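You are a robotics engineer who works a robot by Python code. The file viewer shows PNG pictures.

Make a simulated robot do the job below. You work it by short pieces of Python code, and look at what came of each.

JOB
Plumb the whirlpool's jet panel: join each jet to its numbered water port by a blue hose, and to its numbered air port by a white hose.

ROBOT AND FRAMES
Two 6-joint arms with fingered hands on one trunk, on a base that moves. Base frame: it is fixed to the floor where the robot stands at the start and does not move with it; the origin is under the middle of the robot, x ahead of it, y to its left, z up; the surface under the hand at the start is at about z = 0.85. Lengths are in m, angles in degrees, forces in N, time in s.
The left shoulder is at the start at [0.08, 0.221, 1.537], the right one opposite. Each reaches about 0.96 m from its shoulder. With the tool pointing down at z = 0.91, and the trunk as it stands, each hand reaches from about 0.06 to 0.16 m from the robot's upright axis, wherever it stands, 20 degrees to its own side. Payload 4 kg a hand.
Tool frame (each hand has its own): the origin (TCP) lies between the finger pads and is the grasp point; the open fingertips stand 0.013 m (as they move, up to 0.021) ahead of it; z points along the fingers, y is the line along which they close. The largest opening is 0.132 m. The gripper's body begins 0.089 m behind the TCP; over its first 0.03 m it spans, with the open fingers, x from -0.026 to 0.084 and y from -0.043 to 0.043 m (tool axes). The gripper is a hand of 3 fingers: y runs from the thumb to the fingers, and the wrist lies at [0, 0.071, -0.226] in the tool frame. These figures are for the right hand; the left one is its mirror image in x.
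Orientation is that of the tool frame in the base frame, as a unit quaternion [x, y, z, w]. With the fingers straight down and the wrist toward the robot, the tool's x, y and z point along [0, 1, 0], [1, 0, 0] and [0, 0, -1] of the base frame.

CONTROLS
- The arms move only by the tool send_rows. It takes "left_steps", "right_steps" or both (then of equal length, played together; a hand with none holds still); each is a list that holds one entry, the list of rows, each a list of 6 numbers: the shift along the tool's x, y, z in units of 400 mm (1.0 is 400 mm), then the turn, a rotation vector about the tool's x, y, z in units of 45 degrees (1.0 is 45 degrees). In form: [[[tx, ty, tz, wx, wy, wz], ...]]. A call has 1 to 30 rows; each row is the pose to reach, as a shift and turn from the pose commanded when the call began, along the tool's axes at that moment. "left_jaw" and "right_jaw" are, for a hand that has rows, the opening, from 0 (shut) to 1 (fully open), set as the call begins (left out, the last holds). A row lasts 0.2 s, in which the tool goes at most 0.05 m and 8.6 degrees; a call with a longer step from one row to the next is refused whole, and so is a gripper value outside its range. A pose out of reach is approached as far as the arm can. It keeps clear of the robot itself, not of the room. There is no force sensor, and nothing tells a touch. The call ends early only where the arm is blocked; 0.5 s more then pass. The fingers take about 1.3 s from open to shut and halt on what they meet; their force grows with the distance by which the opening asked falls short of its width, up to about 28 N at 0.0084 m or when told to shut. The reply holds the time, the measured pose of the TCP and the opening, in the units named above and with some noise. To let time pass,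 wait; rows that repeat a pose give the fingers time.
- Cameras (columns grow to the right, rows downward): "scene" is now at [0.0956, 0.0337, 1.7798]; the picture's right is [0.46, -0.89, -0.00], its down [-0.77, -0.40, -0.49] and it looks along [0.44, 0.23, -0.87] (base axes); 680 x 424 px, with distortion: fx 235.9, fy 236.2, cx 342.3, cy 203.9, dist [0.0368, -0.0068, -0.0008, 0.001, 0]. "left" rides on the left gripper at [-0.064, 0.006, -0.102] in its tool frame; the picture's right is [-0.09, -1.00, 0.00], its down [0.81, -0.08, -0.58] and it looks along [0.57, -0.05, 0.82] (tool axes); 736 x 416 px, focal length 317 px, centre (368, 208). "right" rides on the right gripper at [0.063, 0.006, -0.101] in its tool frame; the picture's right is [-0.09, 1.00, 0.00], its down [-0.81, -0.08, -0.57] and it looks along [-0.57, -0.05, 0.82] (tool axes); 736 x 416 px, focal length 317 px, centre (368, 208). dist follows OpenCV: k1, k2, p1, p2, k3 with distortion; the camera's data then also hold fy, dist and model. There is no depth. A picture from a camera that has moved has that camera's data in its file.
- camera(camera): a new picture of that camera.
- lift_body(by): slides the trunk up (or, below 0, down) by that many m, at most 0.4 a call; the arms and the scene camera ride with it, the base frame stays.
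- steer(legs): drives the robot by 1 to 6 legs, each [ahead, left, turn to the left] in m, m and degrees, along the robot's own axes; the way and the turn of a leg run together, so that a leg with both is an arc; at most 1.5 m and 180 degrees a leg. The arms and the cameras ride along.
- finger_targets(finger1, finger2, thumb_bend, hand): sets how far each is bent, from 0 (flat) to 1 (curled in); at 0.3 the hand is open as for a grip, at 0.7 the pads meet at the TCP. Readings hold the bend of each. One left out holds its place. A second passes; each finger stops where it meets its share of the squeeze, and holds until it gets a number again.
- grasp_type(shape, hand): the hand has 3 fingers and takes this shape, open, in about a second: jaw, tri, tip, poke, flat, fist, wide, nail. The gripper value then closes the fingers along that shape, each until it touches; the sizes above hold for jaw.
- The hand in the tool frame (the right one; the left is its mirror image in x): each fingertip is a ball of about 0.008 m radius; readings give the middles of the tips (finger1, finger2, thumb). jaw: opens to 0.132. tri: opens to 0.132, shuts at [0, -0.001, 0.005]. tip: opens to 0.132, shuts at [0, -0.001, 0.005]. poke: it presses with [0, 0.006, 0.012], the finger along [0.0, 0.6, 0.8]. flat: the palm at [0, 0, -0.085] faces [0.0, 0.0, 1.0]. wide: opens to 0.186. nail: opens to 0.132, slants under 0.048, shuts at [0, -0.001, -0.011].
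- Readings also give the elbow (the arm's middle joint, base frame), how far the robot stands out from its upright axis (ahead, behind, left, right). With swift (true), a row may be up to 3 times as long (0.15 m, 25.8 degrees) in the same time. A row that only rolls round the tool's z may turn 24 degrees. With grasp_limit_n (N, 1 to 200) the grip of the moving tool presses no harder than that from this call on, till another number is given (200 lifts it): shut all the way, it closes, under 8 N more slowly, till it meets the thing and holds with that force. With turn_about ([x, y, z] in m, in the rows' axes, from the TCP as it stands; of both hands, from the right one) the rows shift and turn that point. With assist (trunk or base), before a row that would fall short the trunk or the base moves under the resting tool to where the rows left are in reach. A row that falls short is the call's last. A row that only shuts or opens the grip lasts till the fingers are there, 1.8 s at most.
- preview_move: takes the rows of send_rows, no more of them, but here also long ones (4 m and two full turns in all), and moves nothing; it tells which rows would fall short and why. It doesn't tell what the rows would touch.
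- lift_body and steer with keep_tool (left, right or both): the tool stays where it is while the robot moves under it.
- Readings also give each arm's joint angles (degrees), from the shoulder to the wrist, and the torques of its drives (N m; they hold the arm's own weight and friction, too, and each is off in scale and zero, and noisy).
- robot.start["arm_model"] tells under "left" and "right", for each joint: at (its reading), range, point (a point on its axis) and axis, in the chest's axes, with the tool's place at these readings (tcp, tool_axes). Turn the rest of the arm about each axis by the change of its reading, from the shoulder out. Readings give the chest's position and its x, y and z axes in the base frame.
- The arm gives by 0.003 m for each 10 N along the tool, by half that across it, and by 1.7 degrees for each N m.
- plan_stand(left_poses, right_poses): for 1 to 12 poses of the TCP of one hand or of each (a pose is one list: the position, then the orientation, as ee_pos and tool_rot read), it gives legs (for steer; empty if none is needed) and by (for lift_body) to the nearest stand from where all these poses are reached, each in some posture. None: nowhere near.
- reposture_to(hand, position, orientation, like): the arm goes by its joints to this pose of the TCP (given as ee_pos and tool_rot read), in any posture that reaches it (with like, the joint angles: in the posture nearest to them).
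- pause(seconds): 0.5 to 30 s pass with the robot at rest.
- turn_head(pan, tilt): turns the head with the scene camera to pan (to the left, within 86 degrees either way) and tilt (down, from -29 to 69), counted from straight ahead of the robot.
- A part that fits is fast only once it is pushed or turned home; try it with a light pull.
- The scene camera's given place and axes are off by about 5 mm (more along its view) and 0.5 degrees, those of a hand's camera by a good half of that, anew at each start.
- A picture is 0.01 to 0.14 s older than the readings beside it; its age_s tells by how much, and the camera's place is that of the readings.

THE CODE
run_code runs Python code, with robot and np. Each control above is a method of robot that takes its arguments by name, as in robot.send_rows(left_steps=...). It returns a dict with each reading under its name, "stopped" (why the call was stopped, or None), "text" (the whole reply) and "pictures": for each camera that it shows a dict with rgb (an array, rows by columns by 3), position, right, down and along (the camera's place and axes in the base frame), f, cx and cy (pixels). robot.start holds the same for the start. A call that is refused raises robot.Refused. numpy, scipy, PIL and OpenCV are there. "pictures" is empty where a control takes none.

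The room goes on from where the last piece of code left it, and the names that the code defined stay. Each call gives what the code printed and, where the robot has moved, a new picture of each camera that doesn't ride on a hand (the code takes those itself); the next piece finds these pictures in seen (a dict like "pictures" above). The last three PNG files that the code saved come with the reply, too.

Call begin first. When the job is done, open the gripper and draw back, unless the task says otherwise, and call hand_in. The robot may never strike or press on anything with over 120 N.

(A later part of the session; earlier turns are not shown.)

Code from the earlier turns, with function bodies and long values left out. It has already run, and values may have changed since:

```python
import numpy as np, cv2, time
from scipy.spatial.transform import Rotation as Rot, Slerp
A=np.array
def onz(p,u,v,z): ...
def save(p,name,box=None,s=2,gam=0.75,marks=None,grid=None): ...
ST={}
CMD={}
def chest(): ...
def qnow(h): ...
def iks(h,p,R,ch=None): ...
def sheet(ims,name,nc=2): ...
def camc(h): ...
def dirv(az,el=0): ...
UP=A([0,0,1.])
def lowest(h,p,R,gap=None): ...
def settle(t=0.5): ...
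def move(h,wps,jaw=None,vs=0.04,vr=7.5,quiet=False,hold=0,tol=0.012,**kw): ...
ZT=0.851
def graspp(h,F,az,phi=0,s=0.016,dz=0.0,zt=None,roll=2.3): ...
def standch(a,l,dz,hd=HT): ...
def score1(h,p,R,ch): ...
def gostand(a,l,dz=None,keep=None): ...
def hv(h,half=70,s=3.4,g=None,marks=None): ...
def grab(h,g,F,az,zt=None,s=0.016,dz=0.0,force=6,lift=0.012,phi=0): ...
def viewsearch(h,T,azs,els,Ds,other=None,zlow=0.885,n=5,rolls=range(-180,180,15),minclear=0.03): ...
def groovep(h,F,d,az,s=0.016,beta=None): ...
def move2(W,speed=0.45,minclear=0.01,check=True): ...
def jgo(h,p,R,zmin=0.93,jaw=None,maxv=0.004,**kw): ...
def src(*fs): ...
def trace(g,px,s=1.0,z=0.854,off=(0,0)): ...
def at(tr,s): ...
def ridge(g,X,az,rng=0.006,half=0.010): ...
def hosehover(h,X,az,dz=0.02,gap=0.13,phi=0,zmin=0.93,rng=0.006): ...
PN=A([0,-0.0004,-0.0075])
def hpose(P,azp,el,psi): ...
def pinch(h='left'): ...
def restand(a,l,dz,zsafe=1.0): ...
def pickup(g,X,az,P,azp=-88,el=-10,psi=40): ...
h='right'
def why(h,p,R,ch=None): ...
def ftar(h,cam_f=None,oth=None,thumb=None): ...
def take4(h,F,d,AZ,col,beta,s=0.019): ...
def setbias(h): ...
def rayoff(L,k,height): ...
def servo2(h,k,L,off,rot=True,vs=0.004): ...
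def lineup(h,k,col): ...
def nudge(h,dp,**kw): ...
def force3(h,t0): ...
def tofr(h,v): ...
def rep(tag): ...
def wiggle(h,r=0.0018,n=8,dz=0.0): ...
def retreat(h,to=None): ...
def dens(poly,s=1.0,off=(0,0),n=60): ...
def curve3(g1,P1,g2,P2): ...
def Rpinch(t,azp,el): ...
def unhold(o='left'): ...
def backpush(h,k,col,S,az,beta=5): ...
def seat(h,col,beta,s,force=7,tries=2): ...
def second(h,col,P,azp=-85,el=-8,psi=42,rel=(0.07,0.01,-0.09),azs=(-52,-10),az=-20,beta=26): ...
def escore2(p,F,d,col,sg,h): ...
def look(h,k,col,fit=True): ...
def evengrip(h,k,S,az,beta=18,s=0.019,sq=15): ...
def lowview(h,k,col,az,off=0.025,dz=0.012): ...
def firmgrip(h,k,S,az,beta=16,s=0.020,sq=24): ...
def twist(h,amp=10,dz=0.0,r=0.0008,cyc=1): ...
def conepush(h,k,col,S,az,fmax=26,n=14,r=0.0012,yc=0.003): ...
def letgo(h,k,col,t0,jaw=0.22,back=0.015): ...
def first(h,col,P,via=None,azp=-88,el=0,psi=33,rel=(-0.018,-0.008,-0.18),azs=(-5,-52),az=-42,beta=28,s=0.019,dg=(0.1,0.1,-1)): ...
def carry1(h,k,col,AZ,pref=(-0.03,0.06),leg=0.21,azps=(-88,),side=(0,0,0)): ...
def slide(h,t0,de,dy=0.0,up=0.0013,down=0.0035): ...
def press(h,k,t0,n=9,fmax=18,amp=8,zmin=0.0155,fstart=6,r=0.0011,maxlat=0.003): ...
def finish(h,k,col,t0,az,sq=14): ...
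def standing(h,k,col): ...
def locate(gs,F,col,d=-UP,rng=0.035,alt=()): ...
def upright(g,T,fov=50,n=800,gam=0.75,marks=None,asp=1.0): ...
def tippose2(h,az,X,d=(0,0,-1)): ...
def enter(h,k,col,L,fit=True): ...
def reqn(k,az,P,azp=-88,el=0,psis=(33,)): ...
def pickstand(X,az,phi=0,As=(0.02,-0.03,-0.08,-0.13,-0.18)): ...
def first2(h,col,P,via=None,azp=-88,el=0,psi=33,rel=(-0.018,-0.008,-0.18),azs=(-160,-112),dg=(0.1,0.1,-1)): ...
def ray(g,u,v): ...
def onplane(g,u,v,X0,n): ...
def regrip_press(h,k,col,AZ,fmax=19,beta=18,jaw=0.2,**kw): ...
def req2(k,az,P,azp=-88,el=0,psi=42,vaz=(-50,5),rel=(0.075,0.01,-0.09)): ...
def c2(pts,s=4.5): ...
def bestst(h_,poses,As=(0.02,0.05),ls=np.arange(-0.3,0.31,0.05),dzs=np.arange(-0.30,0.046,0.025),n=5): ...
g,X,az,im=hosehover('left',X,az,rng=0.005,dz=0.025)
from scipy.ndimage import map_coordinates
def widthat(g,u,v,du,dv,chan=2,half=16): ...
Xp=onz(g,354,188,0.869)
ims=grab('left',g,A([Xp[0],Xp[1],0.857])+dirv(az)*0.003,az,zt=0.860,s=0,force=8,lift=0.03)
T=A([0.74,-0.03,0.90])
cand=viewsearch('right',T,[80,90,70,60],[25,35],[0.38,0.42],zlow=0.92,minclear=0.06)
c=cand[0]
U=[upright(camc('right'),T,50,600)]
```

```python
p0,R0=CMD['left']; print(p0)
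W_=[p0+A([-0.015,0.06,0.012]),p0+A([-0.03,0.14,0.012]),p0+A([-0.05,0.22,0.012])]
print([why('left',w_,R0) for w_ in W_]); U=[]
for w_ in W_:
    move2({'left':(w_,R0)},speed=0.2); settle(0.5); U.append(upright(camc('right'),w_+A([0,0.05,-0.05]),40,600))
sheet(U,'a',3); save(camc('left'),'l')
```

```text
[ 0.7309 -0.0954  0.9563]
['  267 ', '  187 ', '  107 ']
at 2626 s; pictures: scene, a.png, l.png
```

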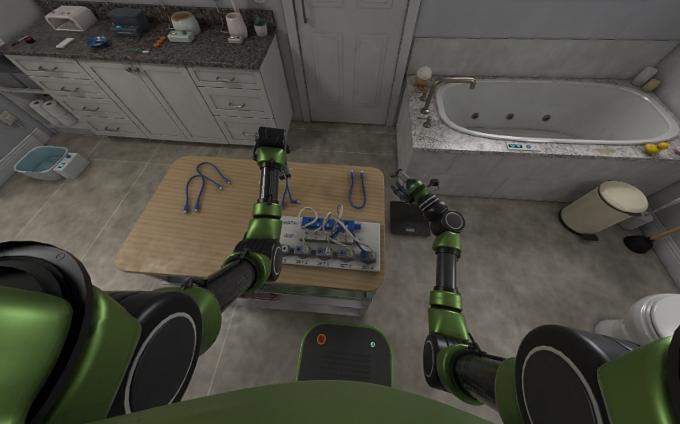

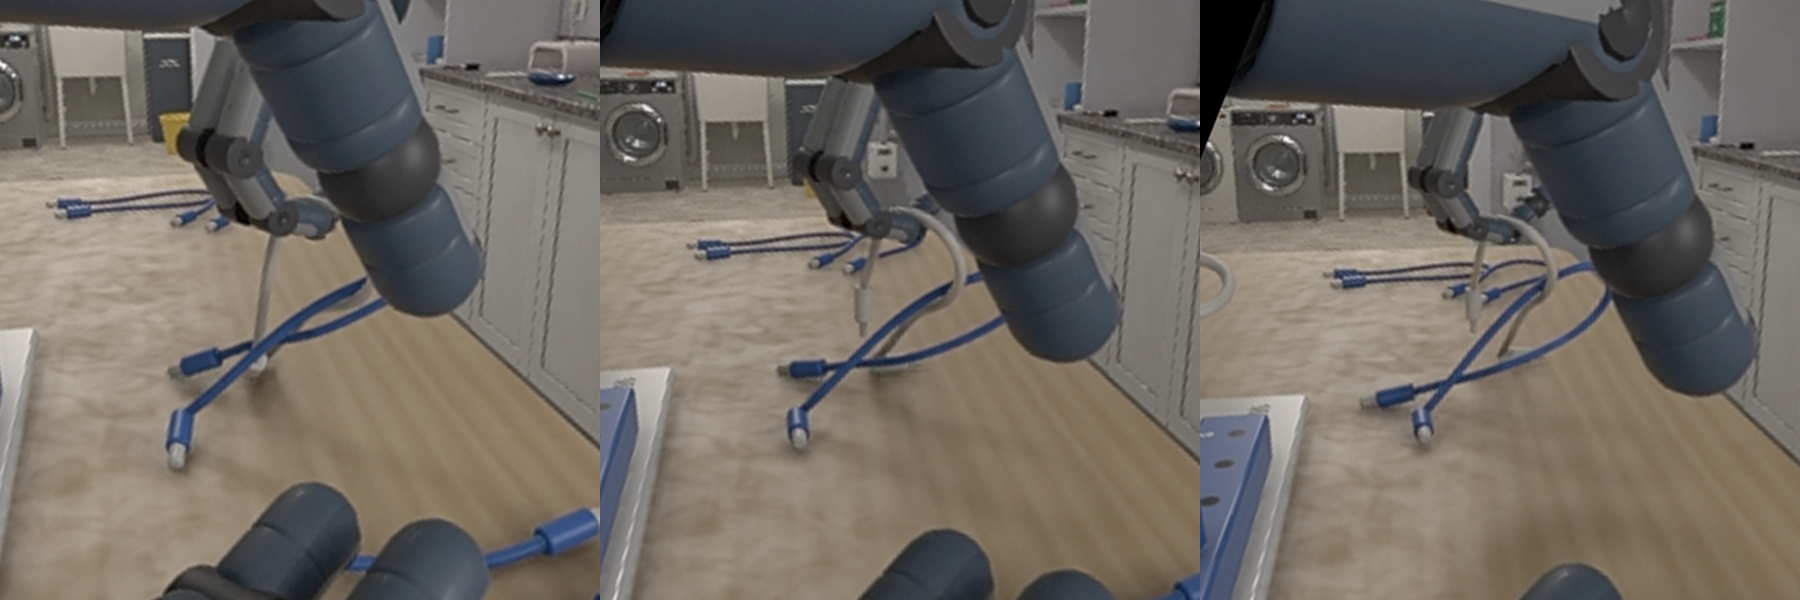

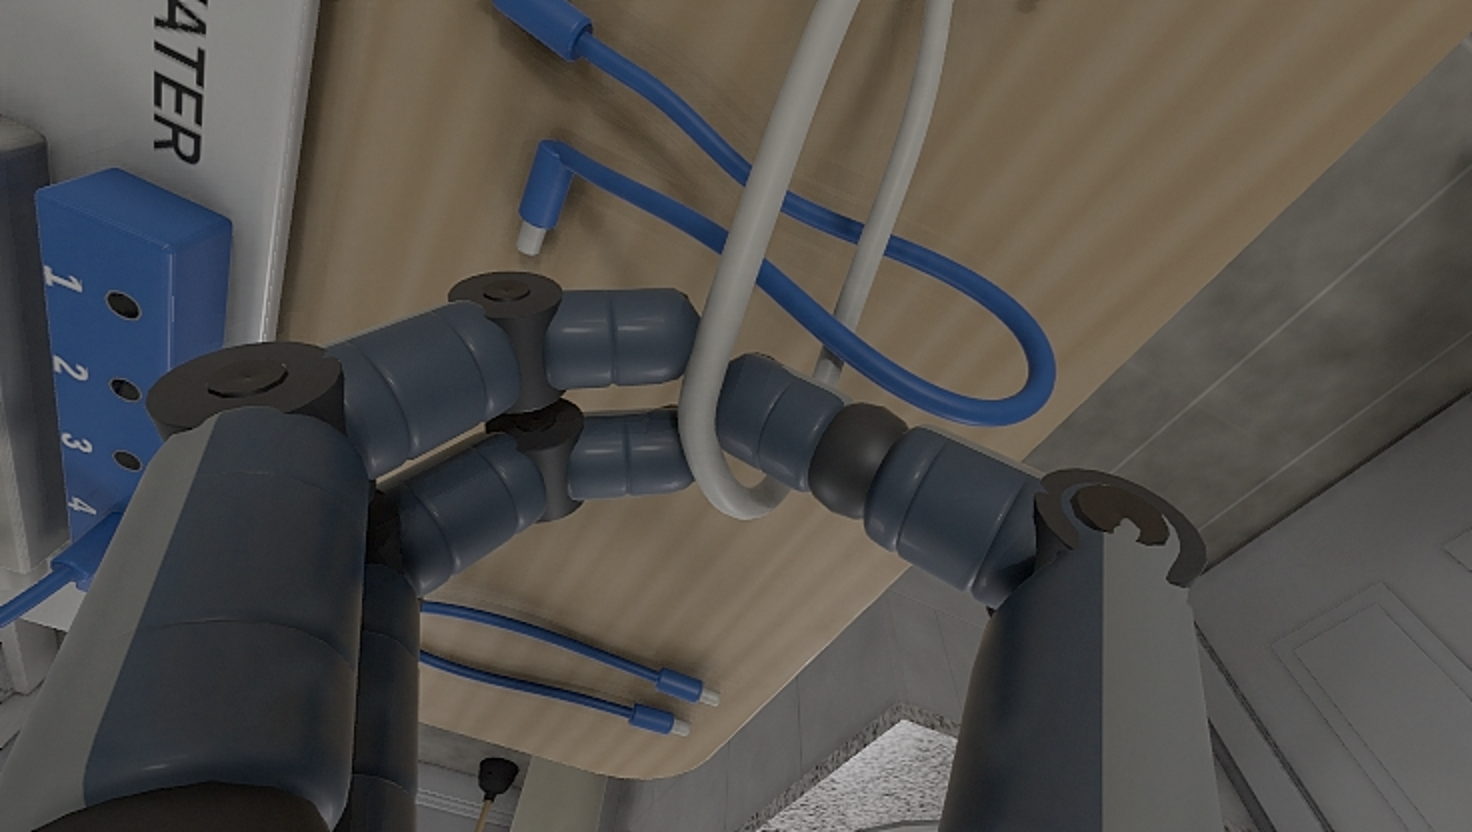

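```python
p0,R0=CMD['left']; Pp=pinch(); yax=R0.apply([0,1,0]); U=[]
cands=[]
for i,(ang,dv) in enumerate([(22,[-0.005,0.025,0.02]),(45,[-0.01,0.05,0.045]),(65,[-0.015,0.07,0.07])]):
    for sg in(1,-1):
        R=Rot.from_rotvec(yax*np.radians(ang*sg))*R0
        if R.apply([1,0,0])[2]>0: break
    cands.append((Pp+A(dv)-R.apply(PN),R)); print(why('left',*cands[-1]),round(lowest('left',*cands[-1]),3))
for c_ in cands:
    move2({'left':c_},speed=0.25); settle(0.7); U.append(upright(camc('right'),A([0.7,0.2,0.93]),28,600))
sheet(U,'a',3); save(camc('left'),'l')
```

```text
77  0.972
   47  0.996
   07  1.005
Traceback (most recent call last):
  File "code318", line 9, in <module>
    move2({'left':c_},speed=0.25); settle(0.7); U.append(upright(camc('right'),A([0.7,0.2,0.93]),28,600))
    ~~~~~^^^^^^^^^^^^^^^^^^^^^^^^
Exception: no path left: margin 0 step 4
at 2635 s; pictures: scene
```

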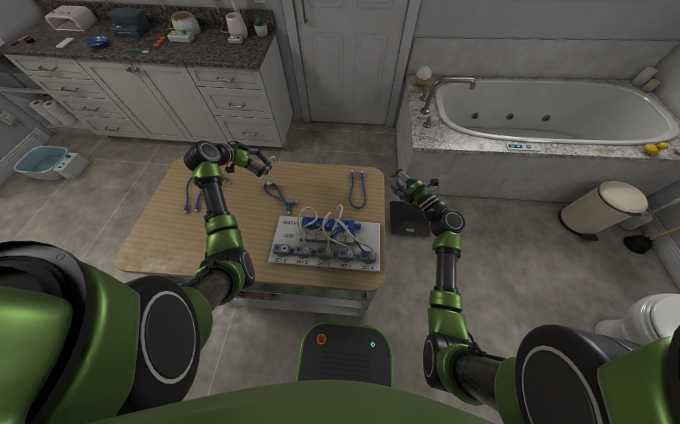

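```python
U.append(upright(seen['scene'],A([0.7,0.2,0.92]),22,600)); sheet(U,'a',3); print(qnow('left').round(0),pinch())
```

```text
[  27.   23.   85.   39.  -68. -168.] [0.6715 0.1749 1.0208]
at 2635 s; pictures: a.png
```

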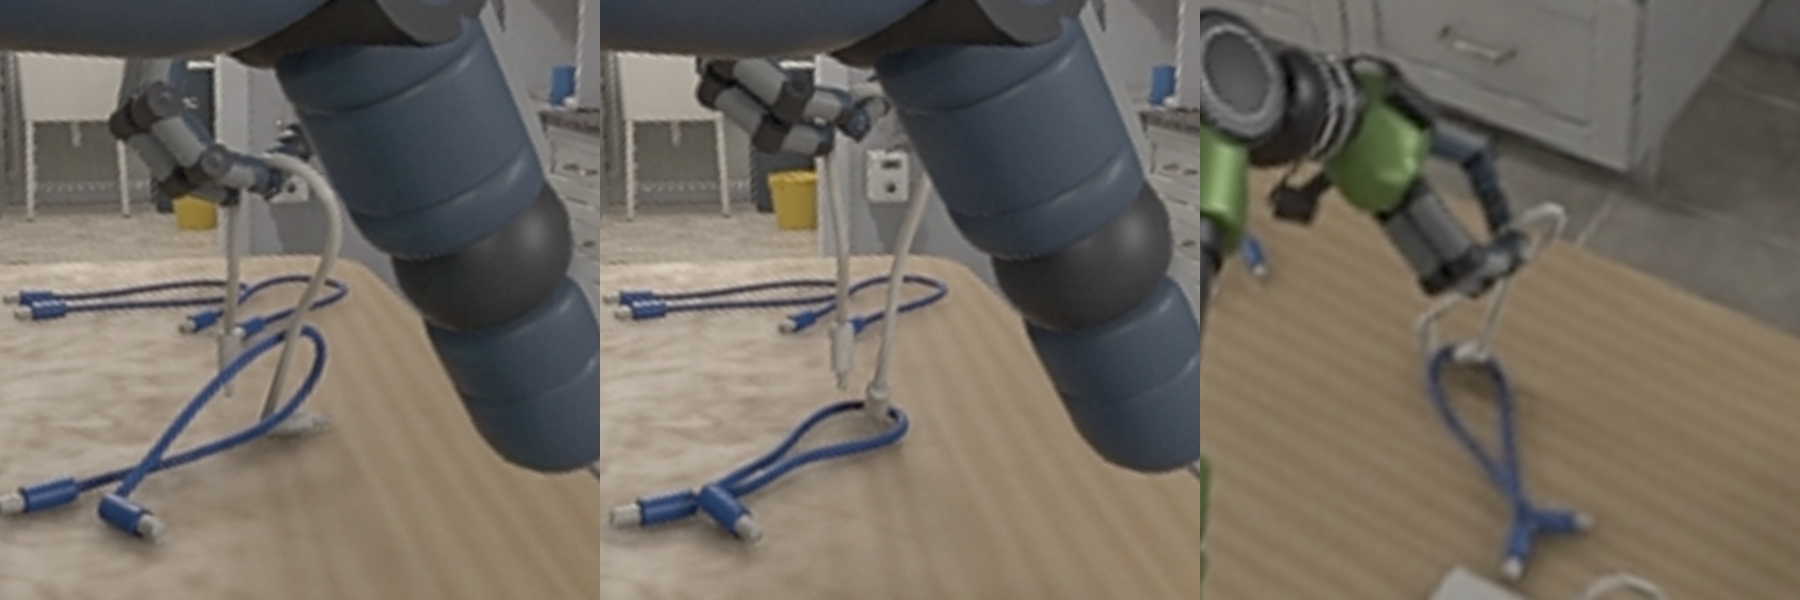

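```python
p0,R0=CMD['left']; U=[]
for dv in([-0.005,-0.018,0.015],[-0.005,-0.02,0.05]):
    move2({'left':(p0+A(dv),R0)},speed=0.2); settle(0.8); U.append(upright(camc('right'),A([0.7,0.2,0.92]),24,600))
sheet(U,'a',3); print(qnow('left').round(0))
```

```text
[  25.   23.   94.   36.  -74. -161.]
at 2641 s; pictures: scene, a.png
```

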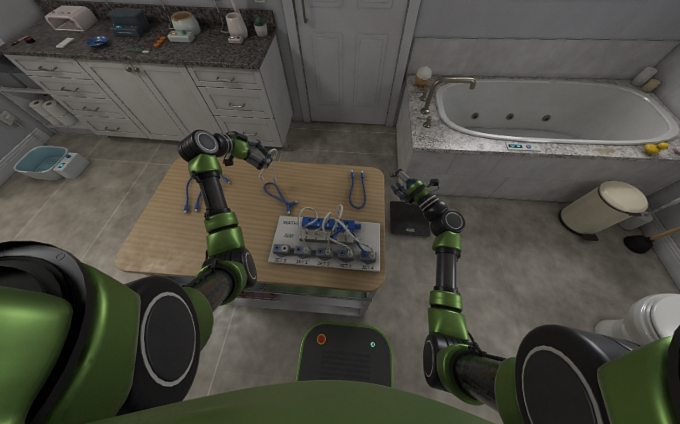

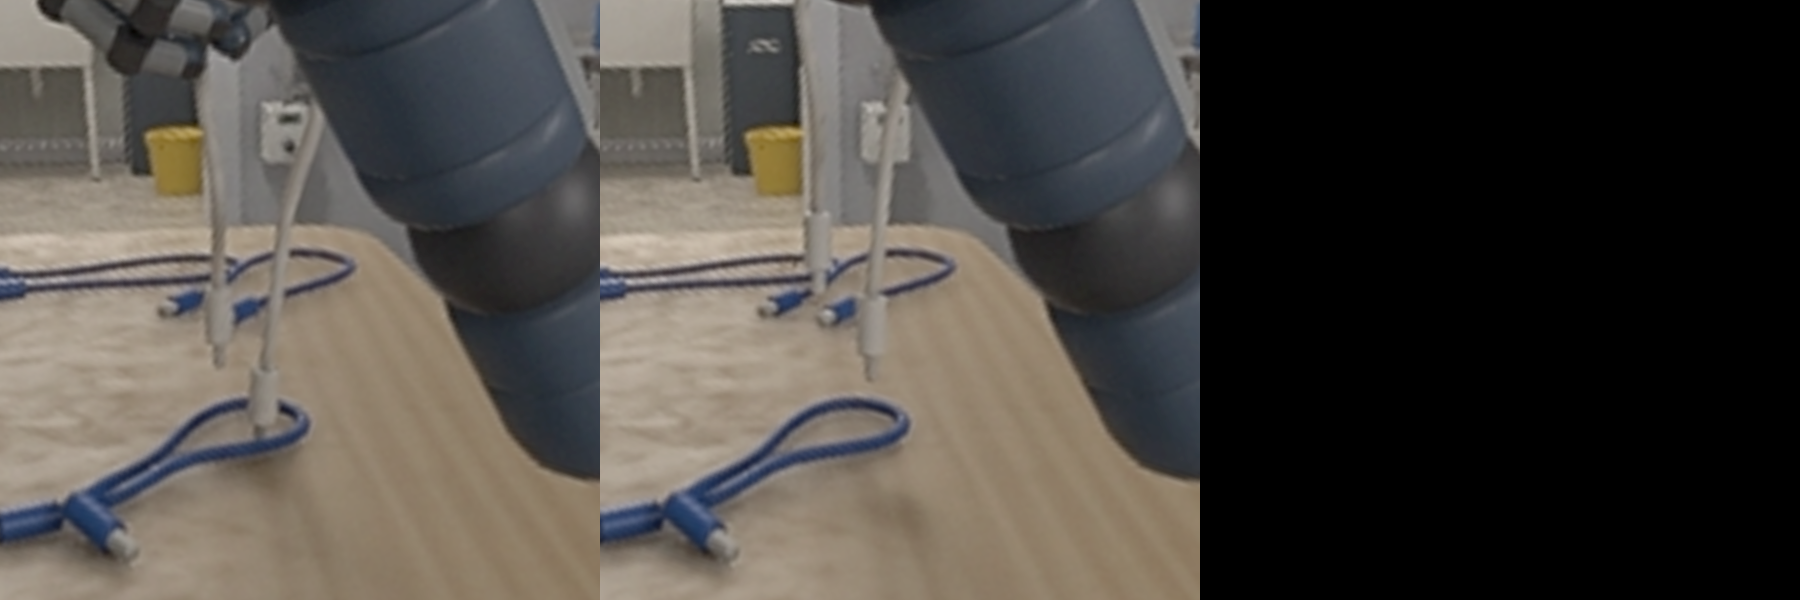

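```python
p1,R1=groovep('right',A([0.42,-0.50,1.12]),-UP,-130,beta=20); print(why('right',p1,R1))
jgo('right',p1,R1,zmin=0.95)
print(why('left',*CMD['left'],standch(0.0,-0.05,-0.098)))
gostand(0.0,-0.05,-0.098,keep='left'); gostand(-0.1,0.2,-0.08); print(pinch(),CMD['right'][0],qnow('left').round(0))
for az_ in(-80,-90,-100):
    p,R=graspp('left',A([0.38,0.34,0.854]),az_,s=0); print(az_,[np.round(q).tolist() for q,m in iks('left',p,R,None) if q[4]<0])
```

```text
-154 
Traceback (most recent call last):
  File "code321", line 2, in <module>
    jgo('right',p1,R1,zmin=0.95)
    ~~~^^^^^^^^^^^^^^^^^^^^^^^^^
Exception: no ik [(array([  29.,   -8.,  162., -178.,  110.,   28.]), -15), (array([  29.,   -8.,  162.,    2., -110., -152.]), -15)]
at 2641 s; pictures: none, as the robot has not moved
```

```python
def parkfind(h_,Xs,azs,betas=(10,20,30)):
    out=[]
    for X_ in Xs:
        for a in azs:
            for b in betas:
                p_,R_=groovep(h_,A(X_),-UP,a,beta=b); out.append((score1(h_,p_,R_,chest()),X_,a,b,p_,R_))
    out.sort(key=lambda t:-t[0]); print([o[:4] for o in out[:3]]); return out[0][4:]
p1,R1=parkfind('right',[(0.50,-0.62,1.02),(0.55,-0.62,1.05),(0.5,-0.7,1.05),(0.55,-0.7,1.05)],(-130,-150))
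jgo('right',p1,R1,zmin=0.95)
print(why('left',*CMD['left'],standch(0.0,-0.05,-0.098)))
gostand(0.0,-0.05,-0.098,keep='left'); print(CMD['right'][0])
```

```text
[(np.float64(21.389927664071678), (0.55, -0.7, 1.05), -150, 20), (np.float64(20.710054638097347), (0.55, -0.7, 1.05), -150, 30), (np.float64(18.416780584844958), (0.55, -0.7, 1.05), -150, 10)]
  317 
stand [-0.003 -0.045 -0.099  8.1  ]
[ 0.5062 -0.5005  1.0672]
at 2659 s; pictures: scene
```

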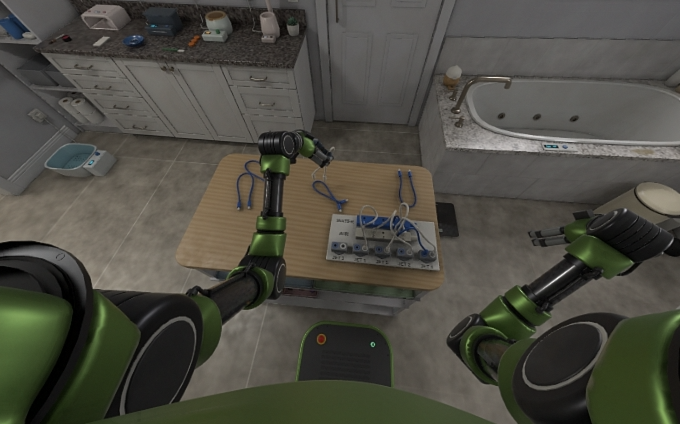

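```python
gostand(-0.16,0.2,-0.07); print(pinch(),CMD['right'][0],qnow('left').round(0))
for az_ in(-70,-80,-90,-100):
    p,R=graspp('left',A([0.40,0.30,0.854]),az_,s=0); print(az_,[np.round(q).tolist() for q,m in iks('left',p,R,None) if q[4]<0],[np.round(q).tolist() for q,m in iks('left',p,R,standch(-0.18,-0.1,-0.054)) if q[4]<0])
```

```text
stand [-0.156  0.197 -0.069  7.3  ]
[0.4817 0.3711 1.0998] [ 0.3138 -0.2869  1.0973] [   1.   20.   99.   18.  -65. -140.]
-70 [[-21.0, 17.0, 72.0, -24.0, -59.0, -139.0]] [[14.0, 17.0, 68.0, 1.0, -48.0, 179.0]]
-80 [[-20.0, 16.0, 73.0, -17.0, -55.0, -152.0]] [[15.0, 18.0, 68.0, 10.0, -49.0, 164.0]]
-90 [[-19.0, 16.0, 74.0, -9.0, -53.0, -165.0]] [[16.0, 18.0, 67.0, 18.0, -52.0, 150.0]]
-100 [[-18.0, 16.0, 74.0, -0.0, -52.0, -179.0]] [[17.0, 19.0, 66.0, 25.0, -55.0, 137.0]]
at 2664 s; pictures: scene
```

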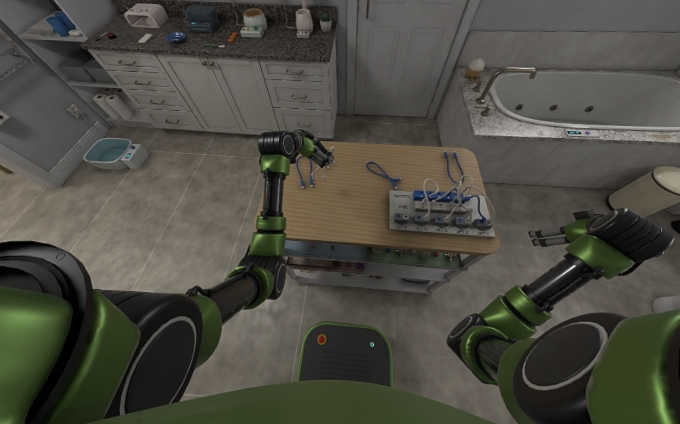

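```python
def gp_(X_,az_,dz): return graspp('left',A([X_[0],X_[1],0.854]),az_,s=0,dz=dz)
Wp=[gp_((0.42,0.36),-75,0.17),gp_((0.41,0.34),-85,0.11),gp_((0.41,0.30),-85,0.06),gp_((0.41,0.27),-85,0.02),gp_((0.41,0.265),-85,0.003)]
print([why('left',*w_) for w_ in Wp])
move2({'left':Wp[:2]},speed=0.35); move2({'left':Wp[2:]},speed=0.2); settle(0.5); i1=hv('left')
move('left',CMD['left'],jaw=0.13,hold=5,quiet=True,grasp_limit_n=200); settle(); i2=hv('left')
nudge('left',[0,0,0.05],vs=0.005,quiet=True); settle(); save(camc('left'),'l'); sheet([i1,i2],'a',3)
```

```text
['  117 ', '   47 ', '  117 ', '  167 ', '  187 ']
at 2680 s; pictures: scene, l.png, a.png
```

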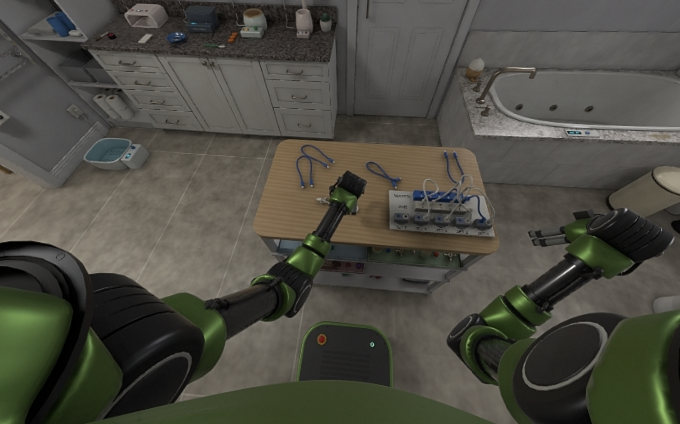

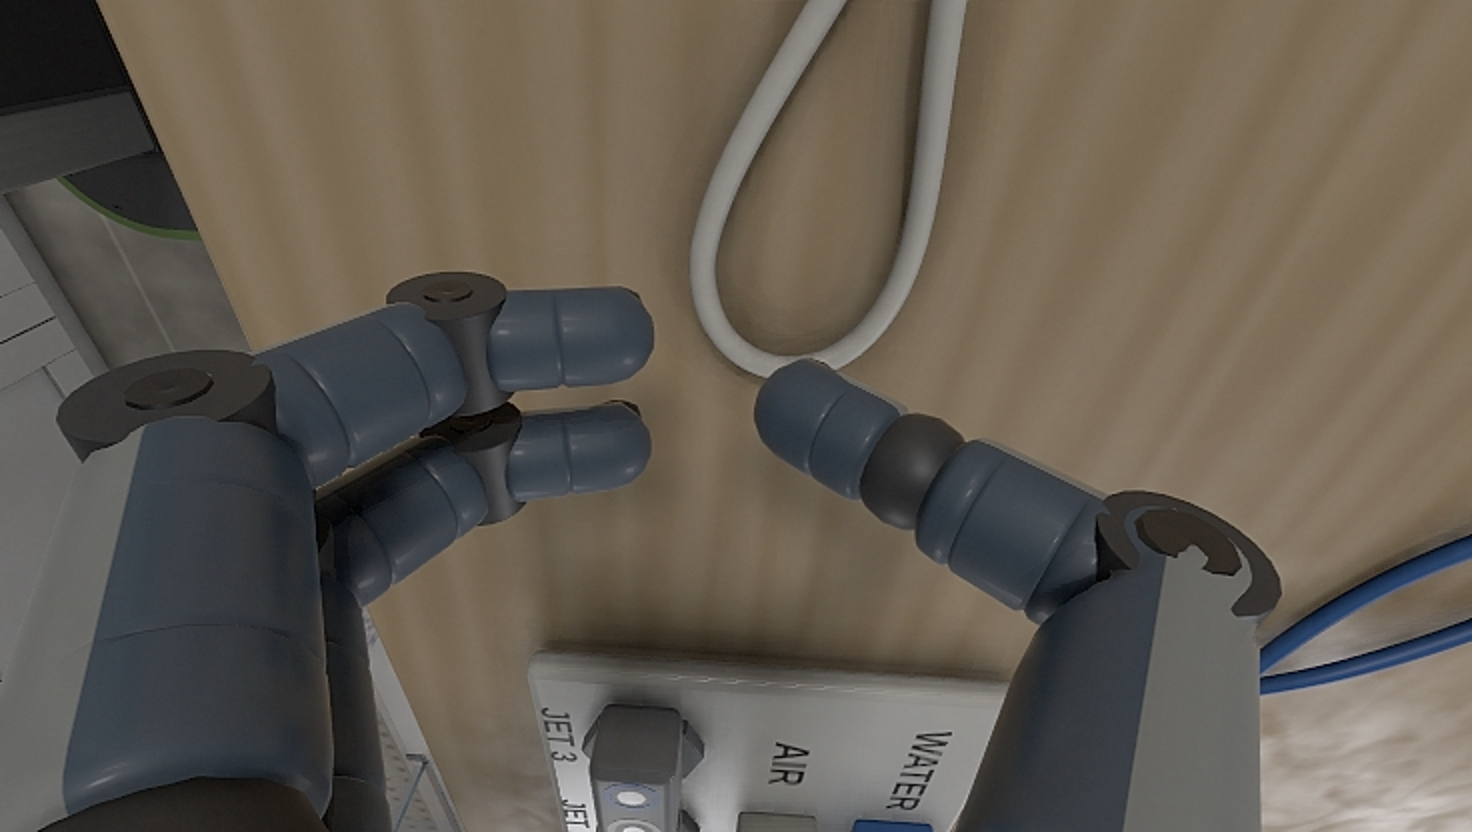

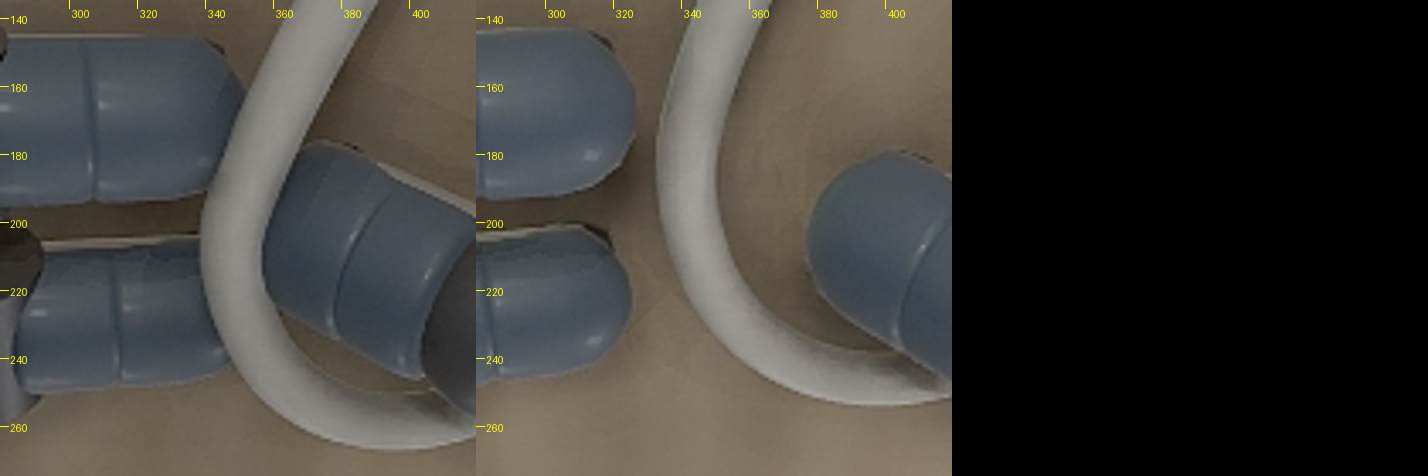

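```python
move2({'left':(CMD['left'][0]+A([0.015,0.02,0.13]),CMD['left'][1])},speed=0.7); settle(0.6); gl=camc('left'); save(gl,'l',grid=50)
```

```text
at 2683 s; pictures: scene, l.png
```

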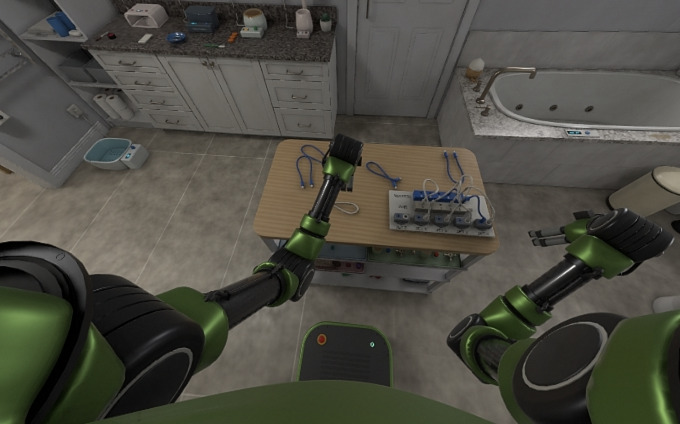

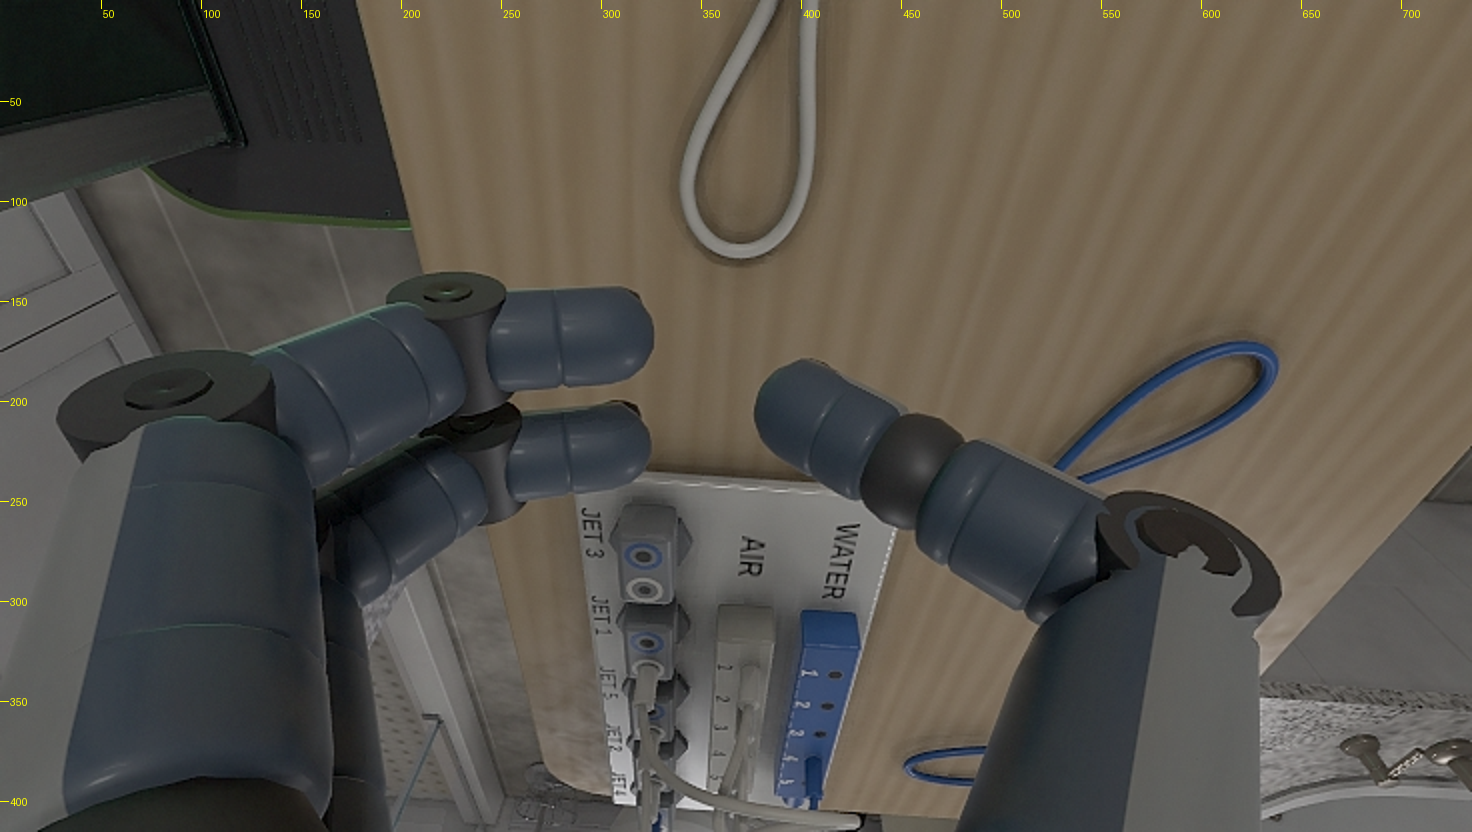

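```python
restand(-0.18,-0.05,-0.054,zsafe=1.08)
T=A([0.44,0.34,ZT])
cand=viewsearch('left',T,[0,30,-30,60,-60,90,-90],[75,65],[0.27,0.3],zlow=0.95,rolls=range(-120,-44,15))
c=cand[0]; jgo('left',c[7],c[8],zmin=0.97); settle(); gl=camc('left'); save(gl,'l',grid=50); print(qnow('left').round(0))
```

```text
stand [-0.184 -0.045 -0.055  7.4  ]
[(30, 75, 0.3, -105, 21, np.float64(0.387)), (30, 75, 0.27, -105, 25, np.float64(0.389)), (30, 75, 0.3, -120, 25, np.float64(0.397)), (30, 75, 0.27, -120, 29, np.float64(0.399)), (0, 65, 0.3, -120, 13, np.float64(0.395))]
[  -7.   21.   85.  -54.  -81. -152.]
at 2692 s; pictures: scene, l.png
```

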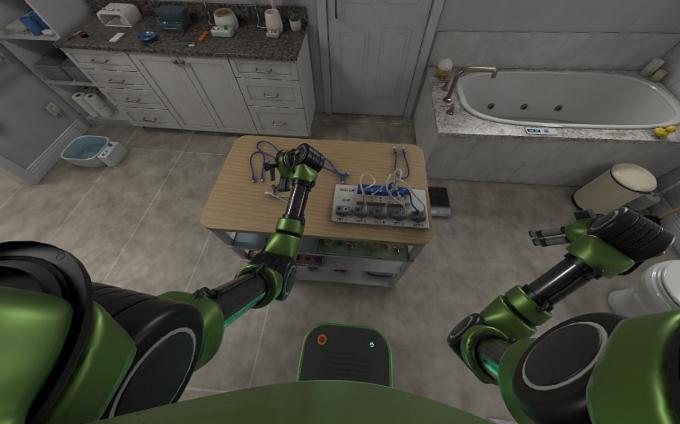

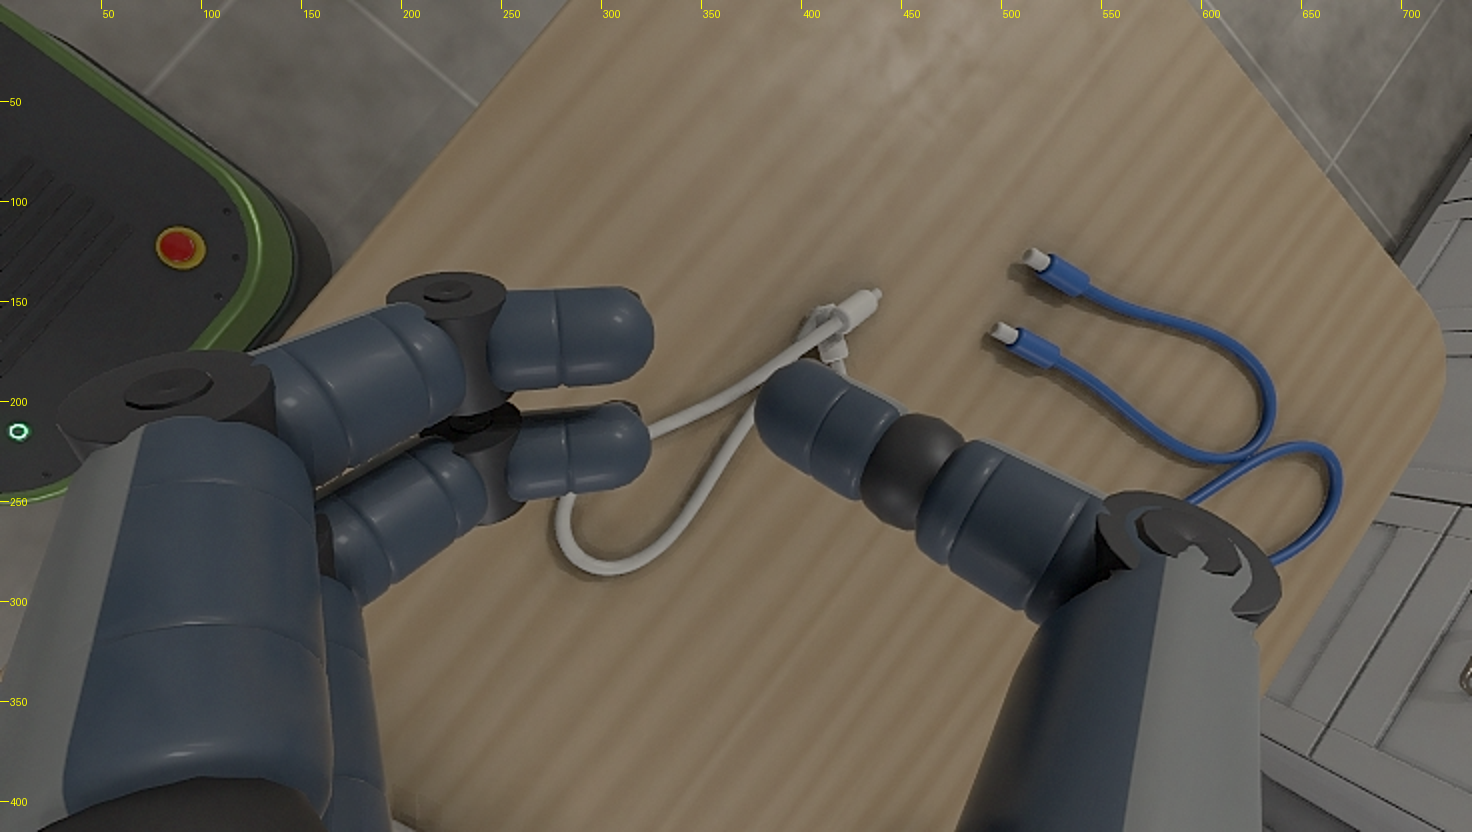

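```python
tr=trace(gl,[(815,312),(788,352),(755,405),(720,460),(690,515),(655,555),(610,569),(572,550),(563,510),(590,468),(650,434),(720,402),(780,365),(838,322)],2.0)
X,az=at(tr,0.108); print(tr[1][-1],X,az); p,R=graspp('left',X,az,s=0); print([np.round(q).tolist() for q,m in iks('left',p,R,None) if q[4]<0])
g,X,az,im=hosehover('left',X,az,rng=0.008,zmin=0.95); print(X,az); im.save('a.png')
```

```text
0.3598630558379476 [0.4526 0.2991 0.854 ] -74.85697195108577
[[6.0, 26.0, 55.0, -1.0, -44.0, -178.0]]
Traceback (most recent call last):
  File "code327", line 3, in <module>
    g,X,az,im=hosehover('left',X,az,rng=0.008,zmin=0.95); print(X,az); im.save('a.png')
              ~~~~~~~~~^^^^^^^^^^^^^^^^^^^^^^^^^^^^^^^^^
  File "code129", line 5, in hosehover
    jgo(h,p+UP*0.06,R,zmin=zmin); move(h,(p,R),vs=0.015,quiet=True); settle()
    ~~~^^^^^^^^^^^^^^^^^^^^^^^^^
Exception: no ik [(array([  6.,  24.,  72., 179.,  59.,   2.]), -15), (array([   6.,   24.,   72.,   -1.,  -59., -178.]), -6)]
at 2693 s; pictures: scene
```

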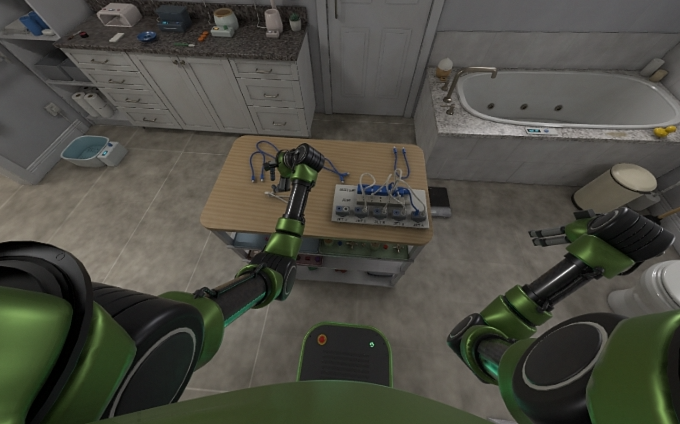

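```python
def qat(h_,p_,R_,st_): return [np.round(q).tolist() for q,m in iks(h_,p_,R_,standch(*st_)) if q[4]<0]
for st_ in[(-0.13,-0.2,-0.054),(-0.13,-0.25,-0.054),(-0.08,-0.2,-0.054),(-0.08,-0.25,-0.054)]:
    print(st_,qat('left',p,R,st_),why('left',p,R,standch(*st_)),why('left',p+UP*0.08,R,standch(*st_)),why('left',*hpose([0.42,0.28,1.17],-88,-10,40),standch(*st_)))
```

```text
(-0.13, -0.2, -0.054) [[24.0, 24.0, 59.0, 14.0, -47.0, 158.0]]   147    107    --- 
(-0.13, -0.25, -0.054) [[29.0, 28.0, 52.0, 18.0, -46.0, 150.0]]   217    167    --- 
(-0.08, -0.2, -0.054) [[27.0, 15.0, 72.0, 14.0, -52.0, 156.0]]   167    127     06 
(-0.08, -0.25, -0.054) [[32.0, 20.0, 65.0, 18.0, -51.0, 149.0]]   237    187    ---
at 2693 s; pictures: none, as the robot has not moved
```

```python
restand(-0.08,-0.22,-0.054,zsafe=1.02)
g,X,az,im=hosehover('left',X,az,rng=0.008,zmin=0.95); print(X,az,qnow('left').round(0)); im.save('a.png')
for P in([0.43,0.2,1.15],[0.43,0.15,1.17]): print(why('left',*hpose(P,-88,-10,40)))
```

```text
stand [-0.081 -0.217 -0.056  7.4  ]
ridge off -2.5 mm az -75 sc 0.32
[0.4501 0.2985 0.854 ] -74.85697195108577 [ 28.  16.  75.  16. -56. 154.]
   56 
  126
at 2717 s; pictures: scene, a.png
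```

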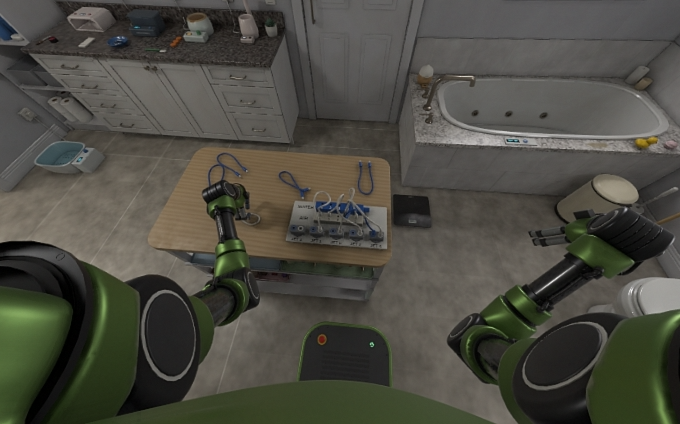

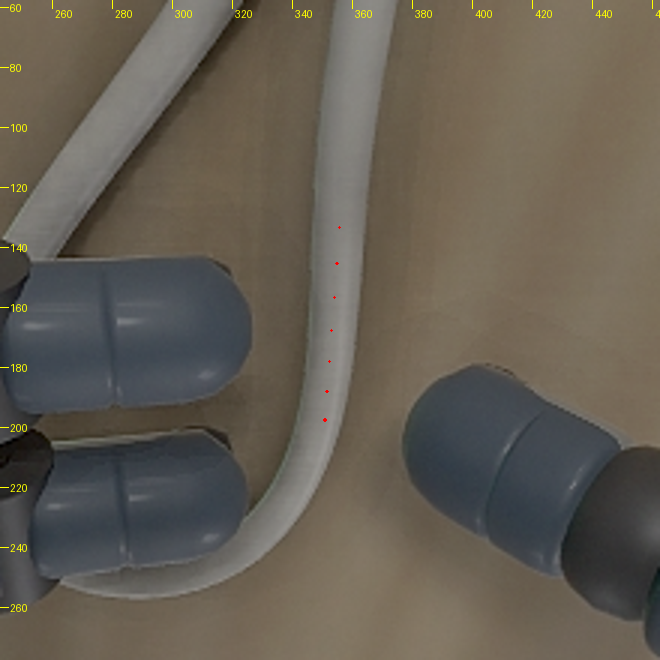

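```python
move('left',CMD['left'],jaw=0.10,hold=4,quiet=True); g=camc('left'); X,az=ridge(g,X,az,rng=0.004)
ims=pickup(g,X,az,A([0.43,0.17,1.17])); sheet([i.resize((440,440)) for i in ims],'a',3); print(ST['left_fingertips'])
```

```text
ridge off -1.0 mm az -77 sc 0.32
touch dtq [-2.  -1.1] lag [-1.2  0.1  1.3]
tips [[-0.012, 0.0054, -0.0104], [0.012, 0.0062, -0.0098], [-0.0004, -0.0104, -0.012]] 0.0002
lift path 10 4 [  38.   26.   68.  113. -105.  144.] 0
[[-0.0114, 0.0067, -0.0098], [0.012, 0.0063, -0.011], [-0.0004, -0.0104, -0.012]]
at 2733 s; pictures: scene, a.png
```

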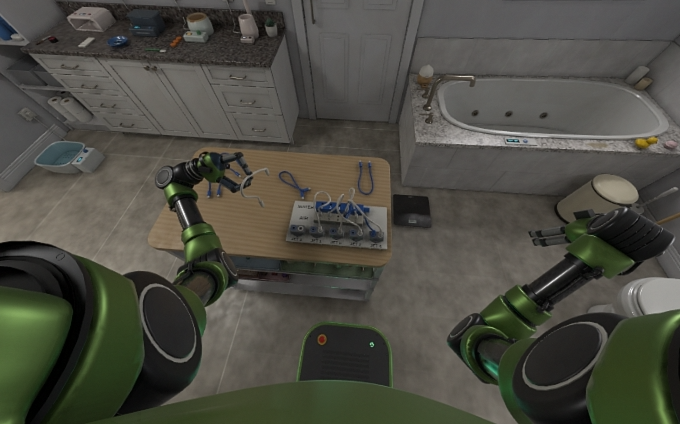

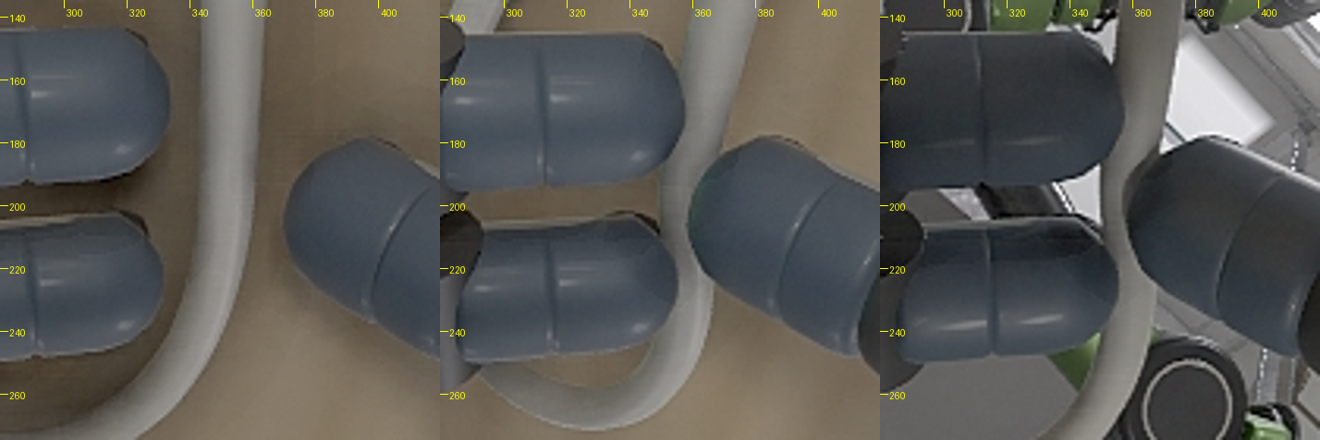

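```python
move2({'left':hpose([0.41,0.15,1.19],-88,-5,35)},speed=0.4)
gostand(-0.18,0.19,-0.054,keep='left'); print(pinch(),CMD['right'][0],qnow('right').round(0))
col='w'; k='J3w'
OBST=(A([[0.44,-0.18,1.07],[0.47,-0.11,1.05],[0.52,-0.14,1.045],[0.56,-0.14,1.02],[0.5,-0.08,1.03],[0.45,-0.23,1.03],[0.52,0.0,0.99],[0.45,-0.13,1.05],[0.42,-0.12,1.0],[0.43,-0.02,0.96]]),np.full(10,0.012))
p1,R1=groovep(h,A([0.28,-0.03,1.06]),-UP,-160,beta=25); print(why(h,p1,R1)); jgo(h,p1,R1,zmin=0.97)
F,d,gs,ims=first2(h,col,[0.37,0.13,1.2]); sheet(ims,'a',3); save(gs[-1],'r')
```

```text
stand [-0.181  0.184 -0.055  7.6  ]
[0.4088 0.1451 1.1893] [ 0.2976 -0.2971  1.1133] [  46.    8.  126.    1.  -90. -151.]
   94 
view az -160 beta 28 margin 11
view az -112 beta 28 margin 19
locate [0.3698 0.1416 1.0322] [ 0.02    0.0152 -0.9997] [np.float64(0.43), np.float64(0.48)]
[-0.0002  0.0116 -0.1678]
at 2759 s; pictures: scene, a.png, r.png
```

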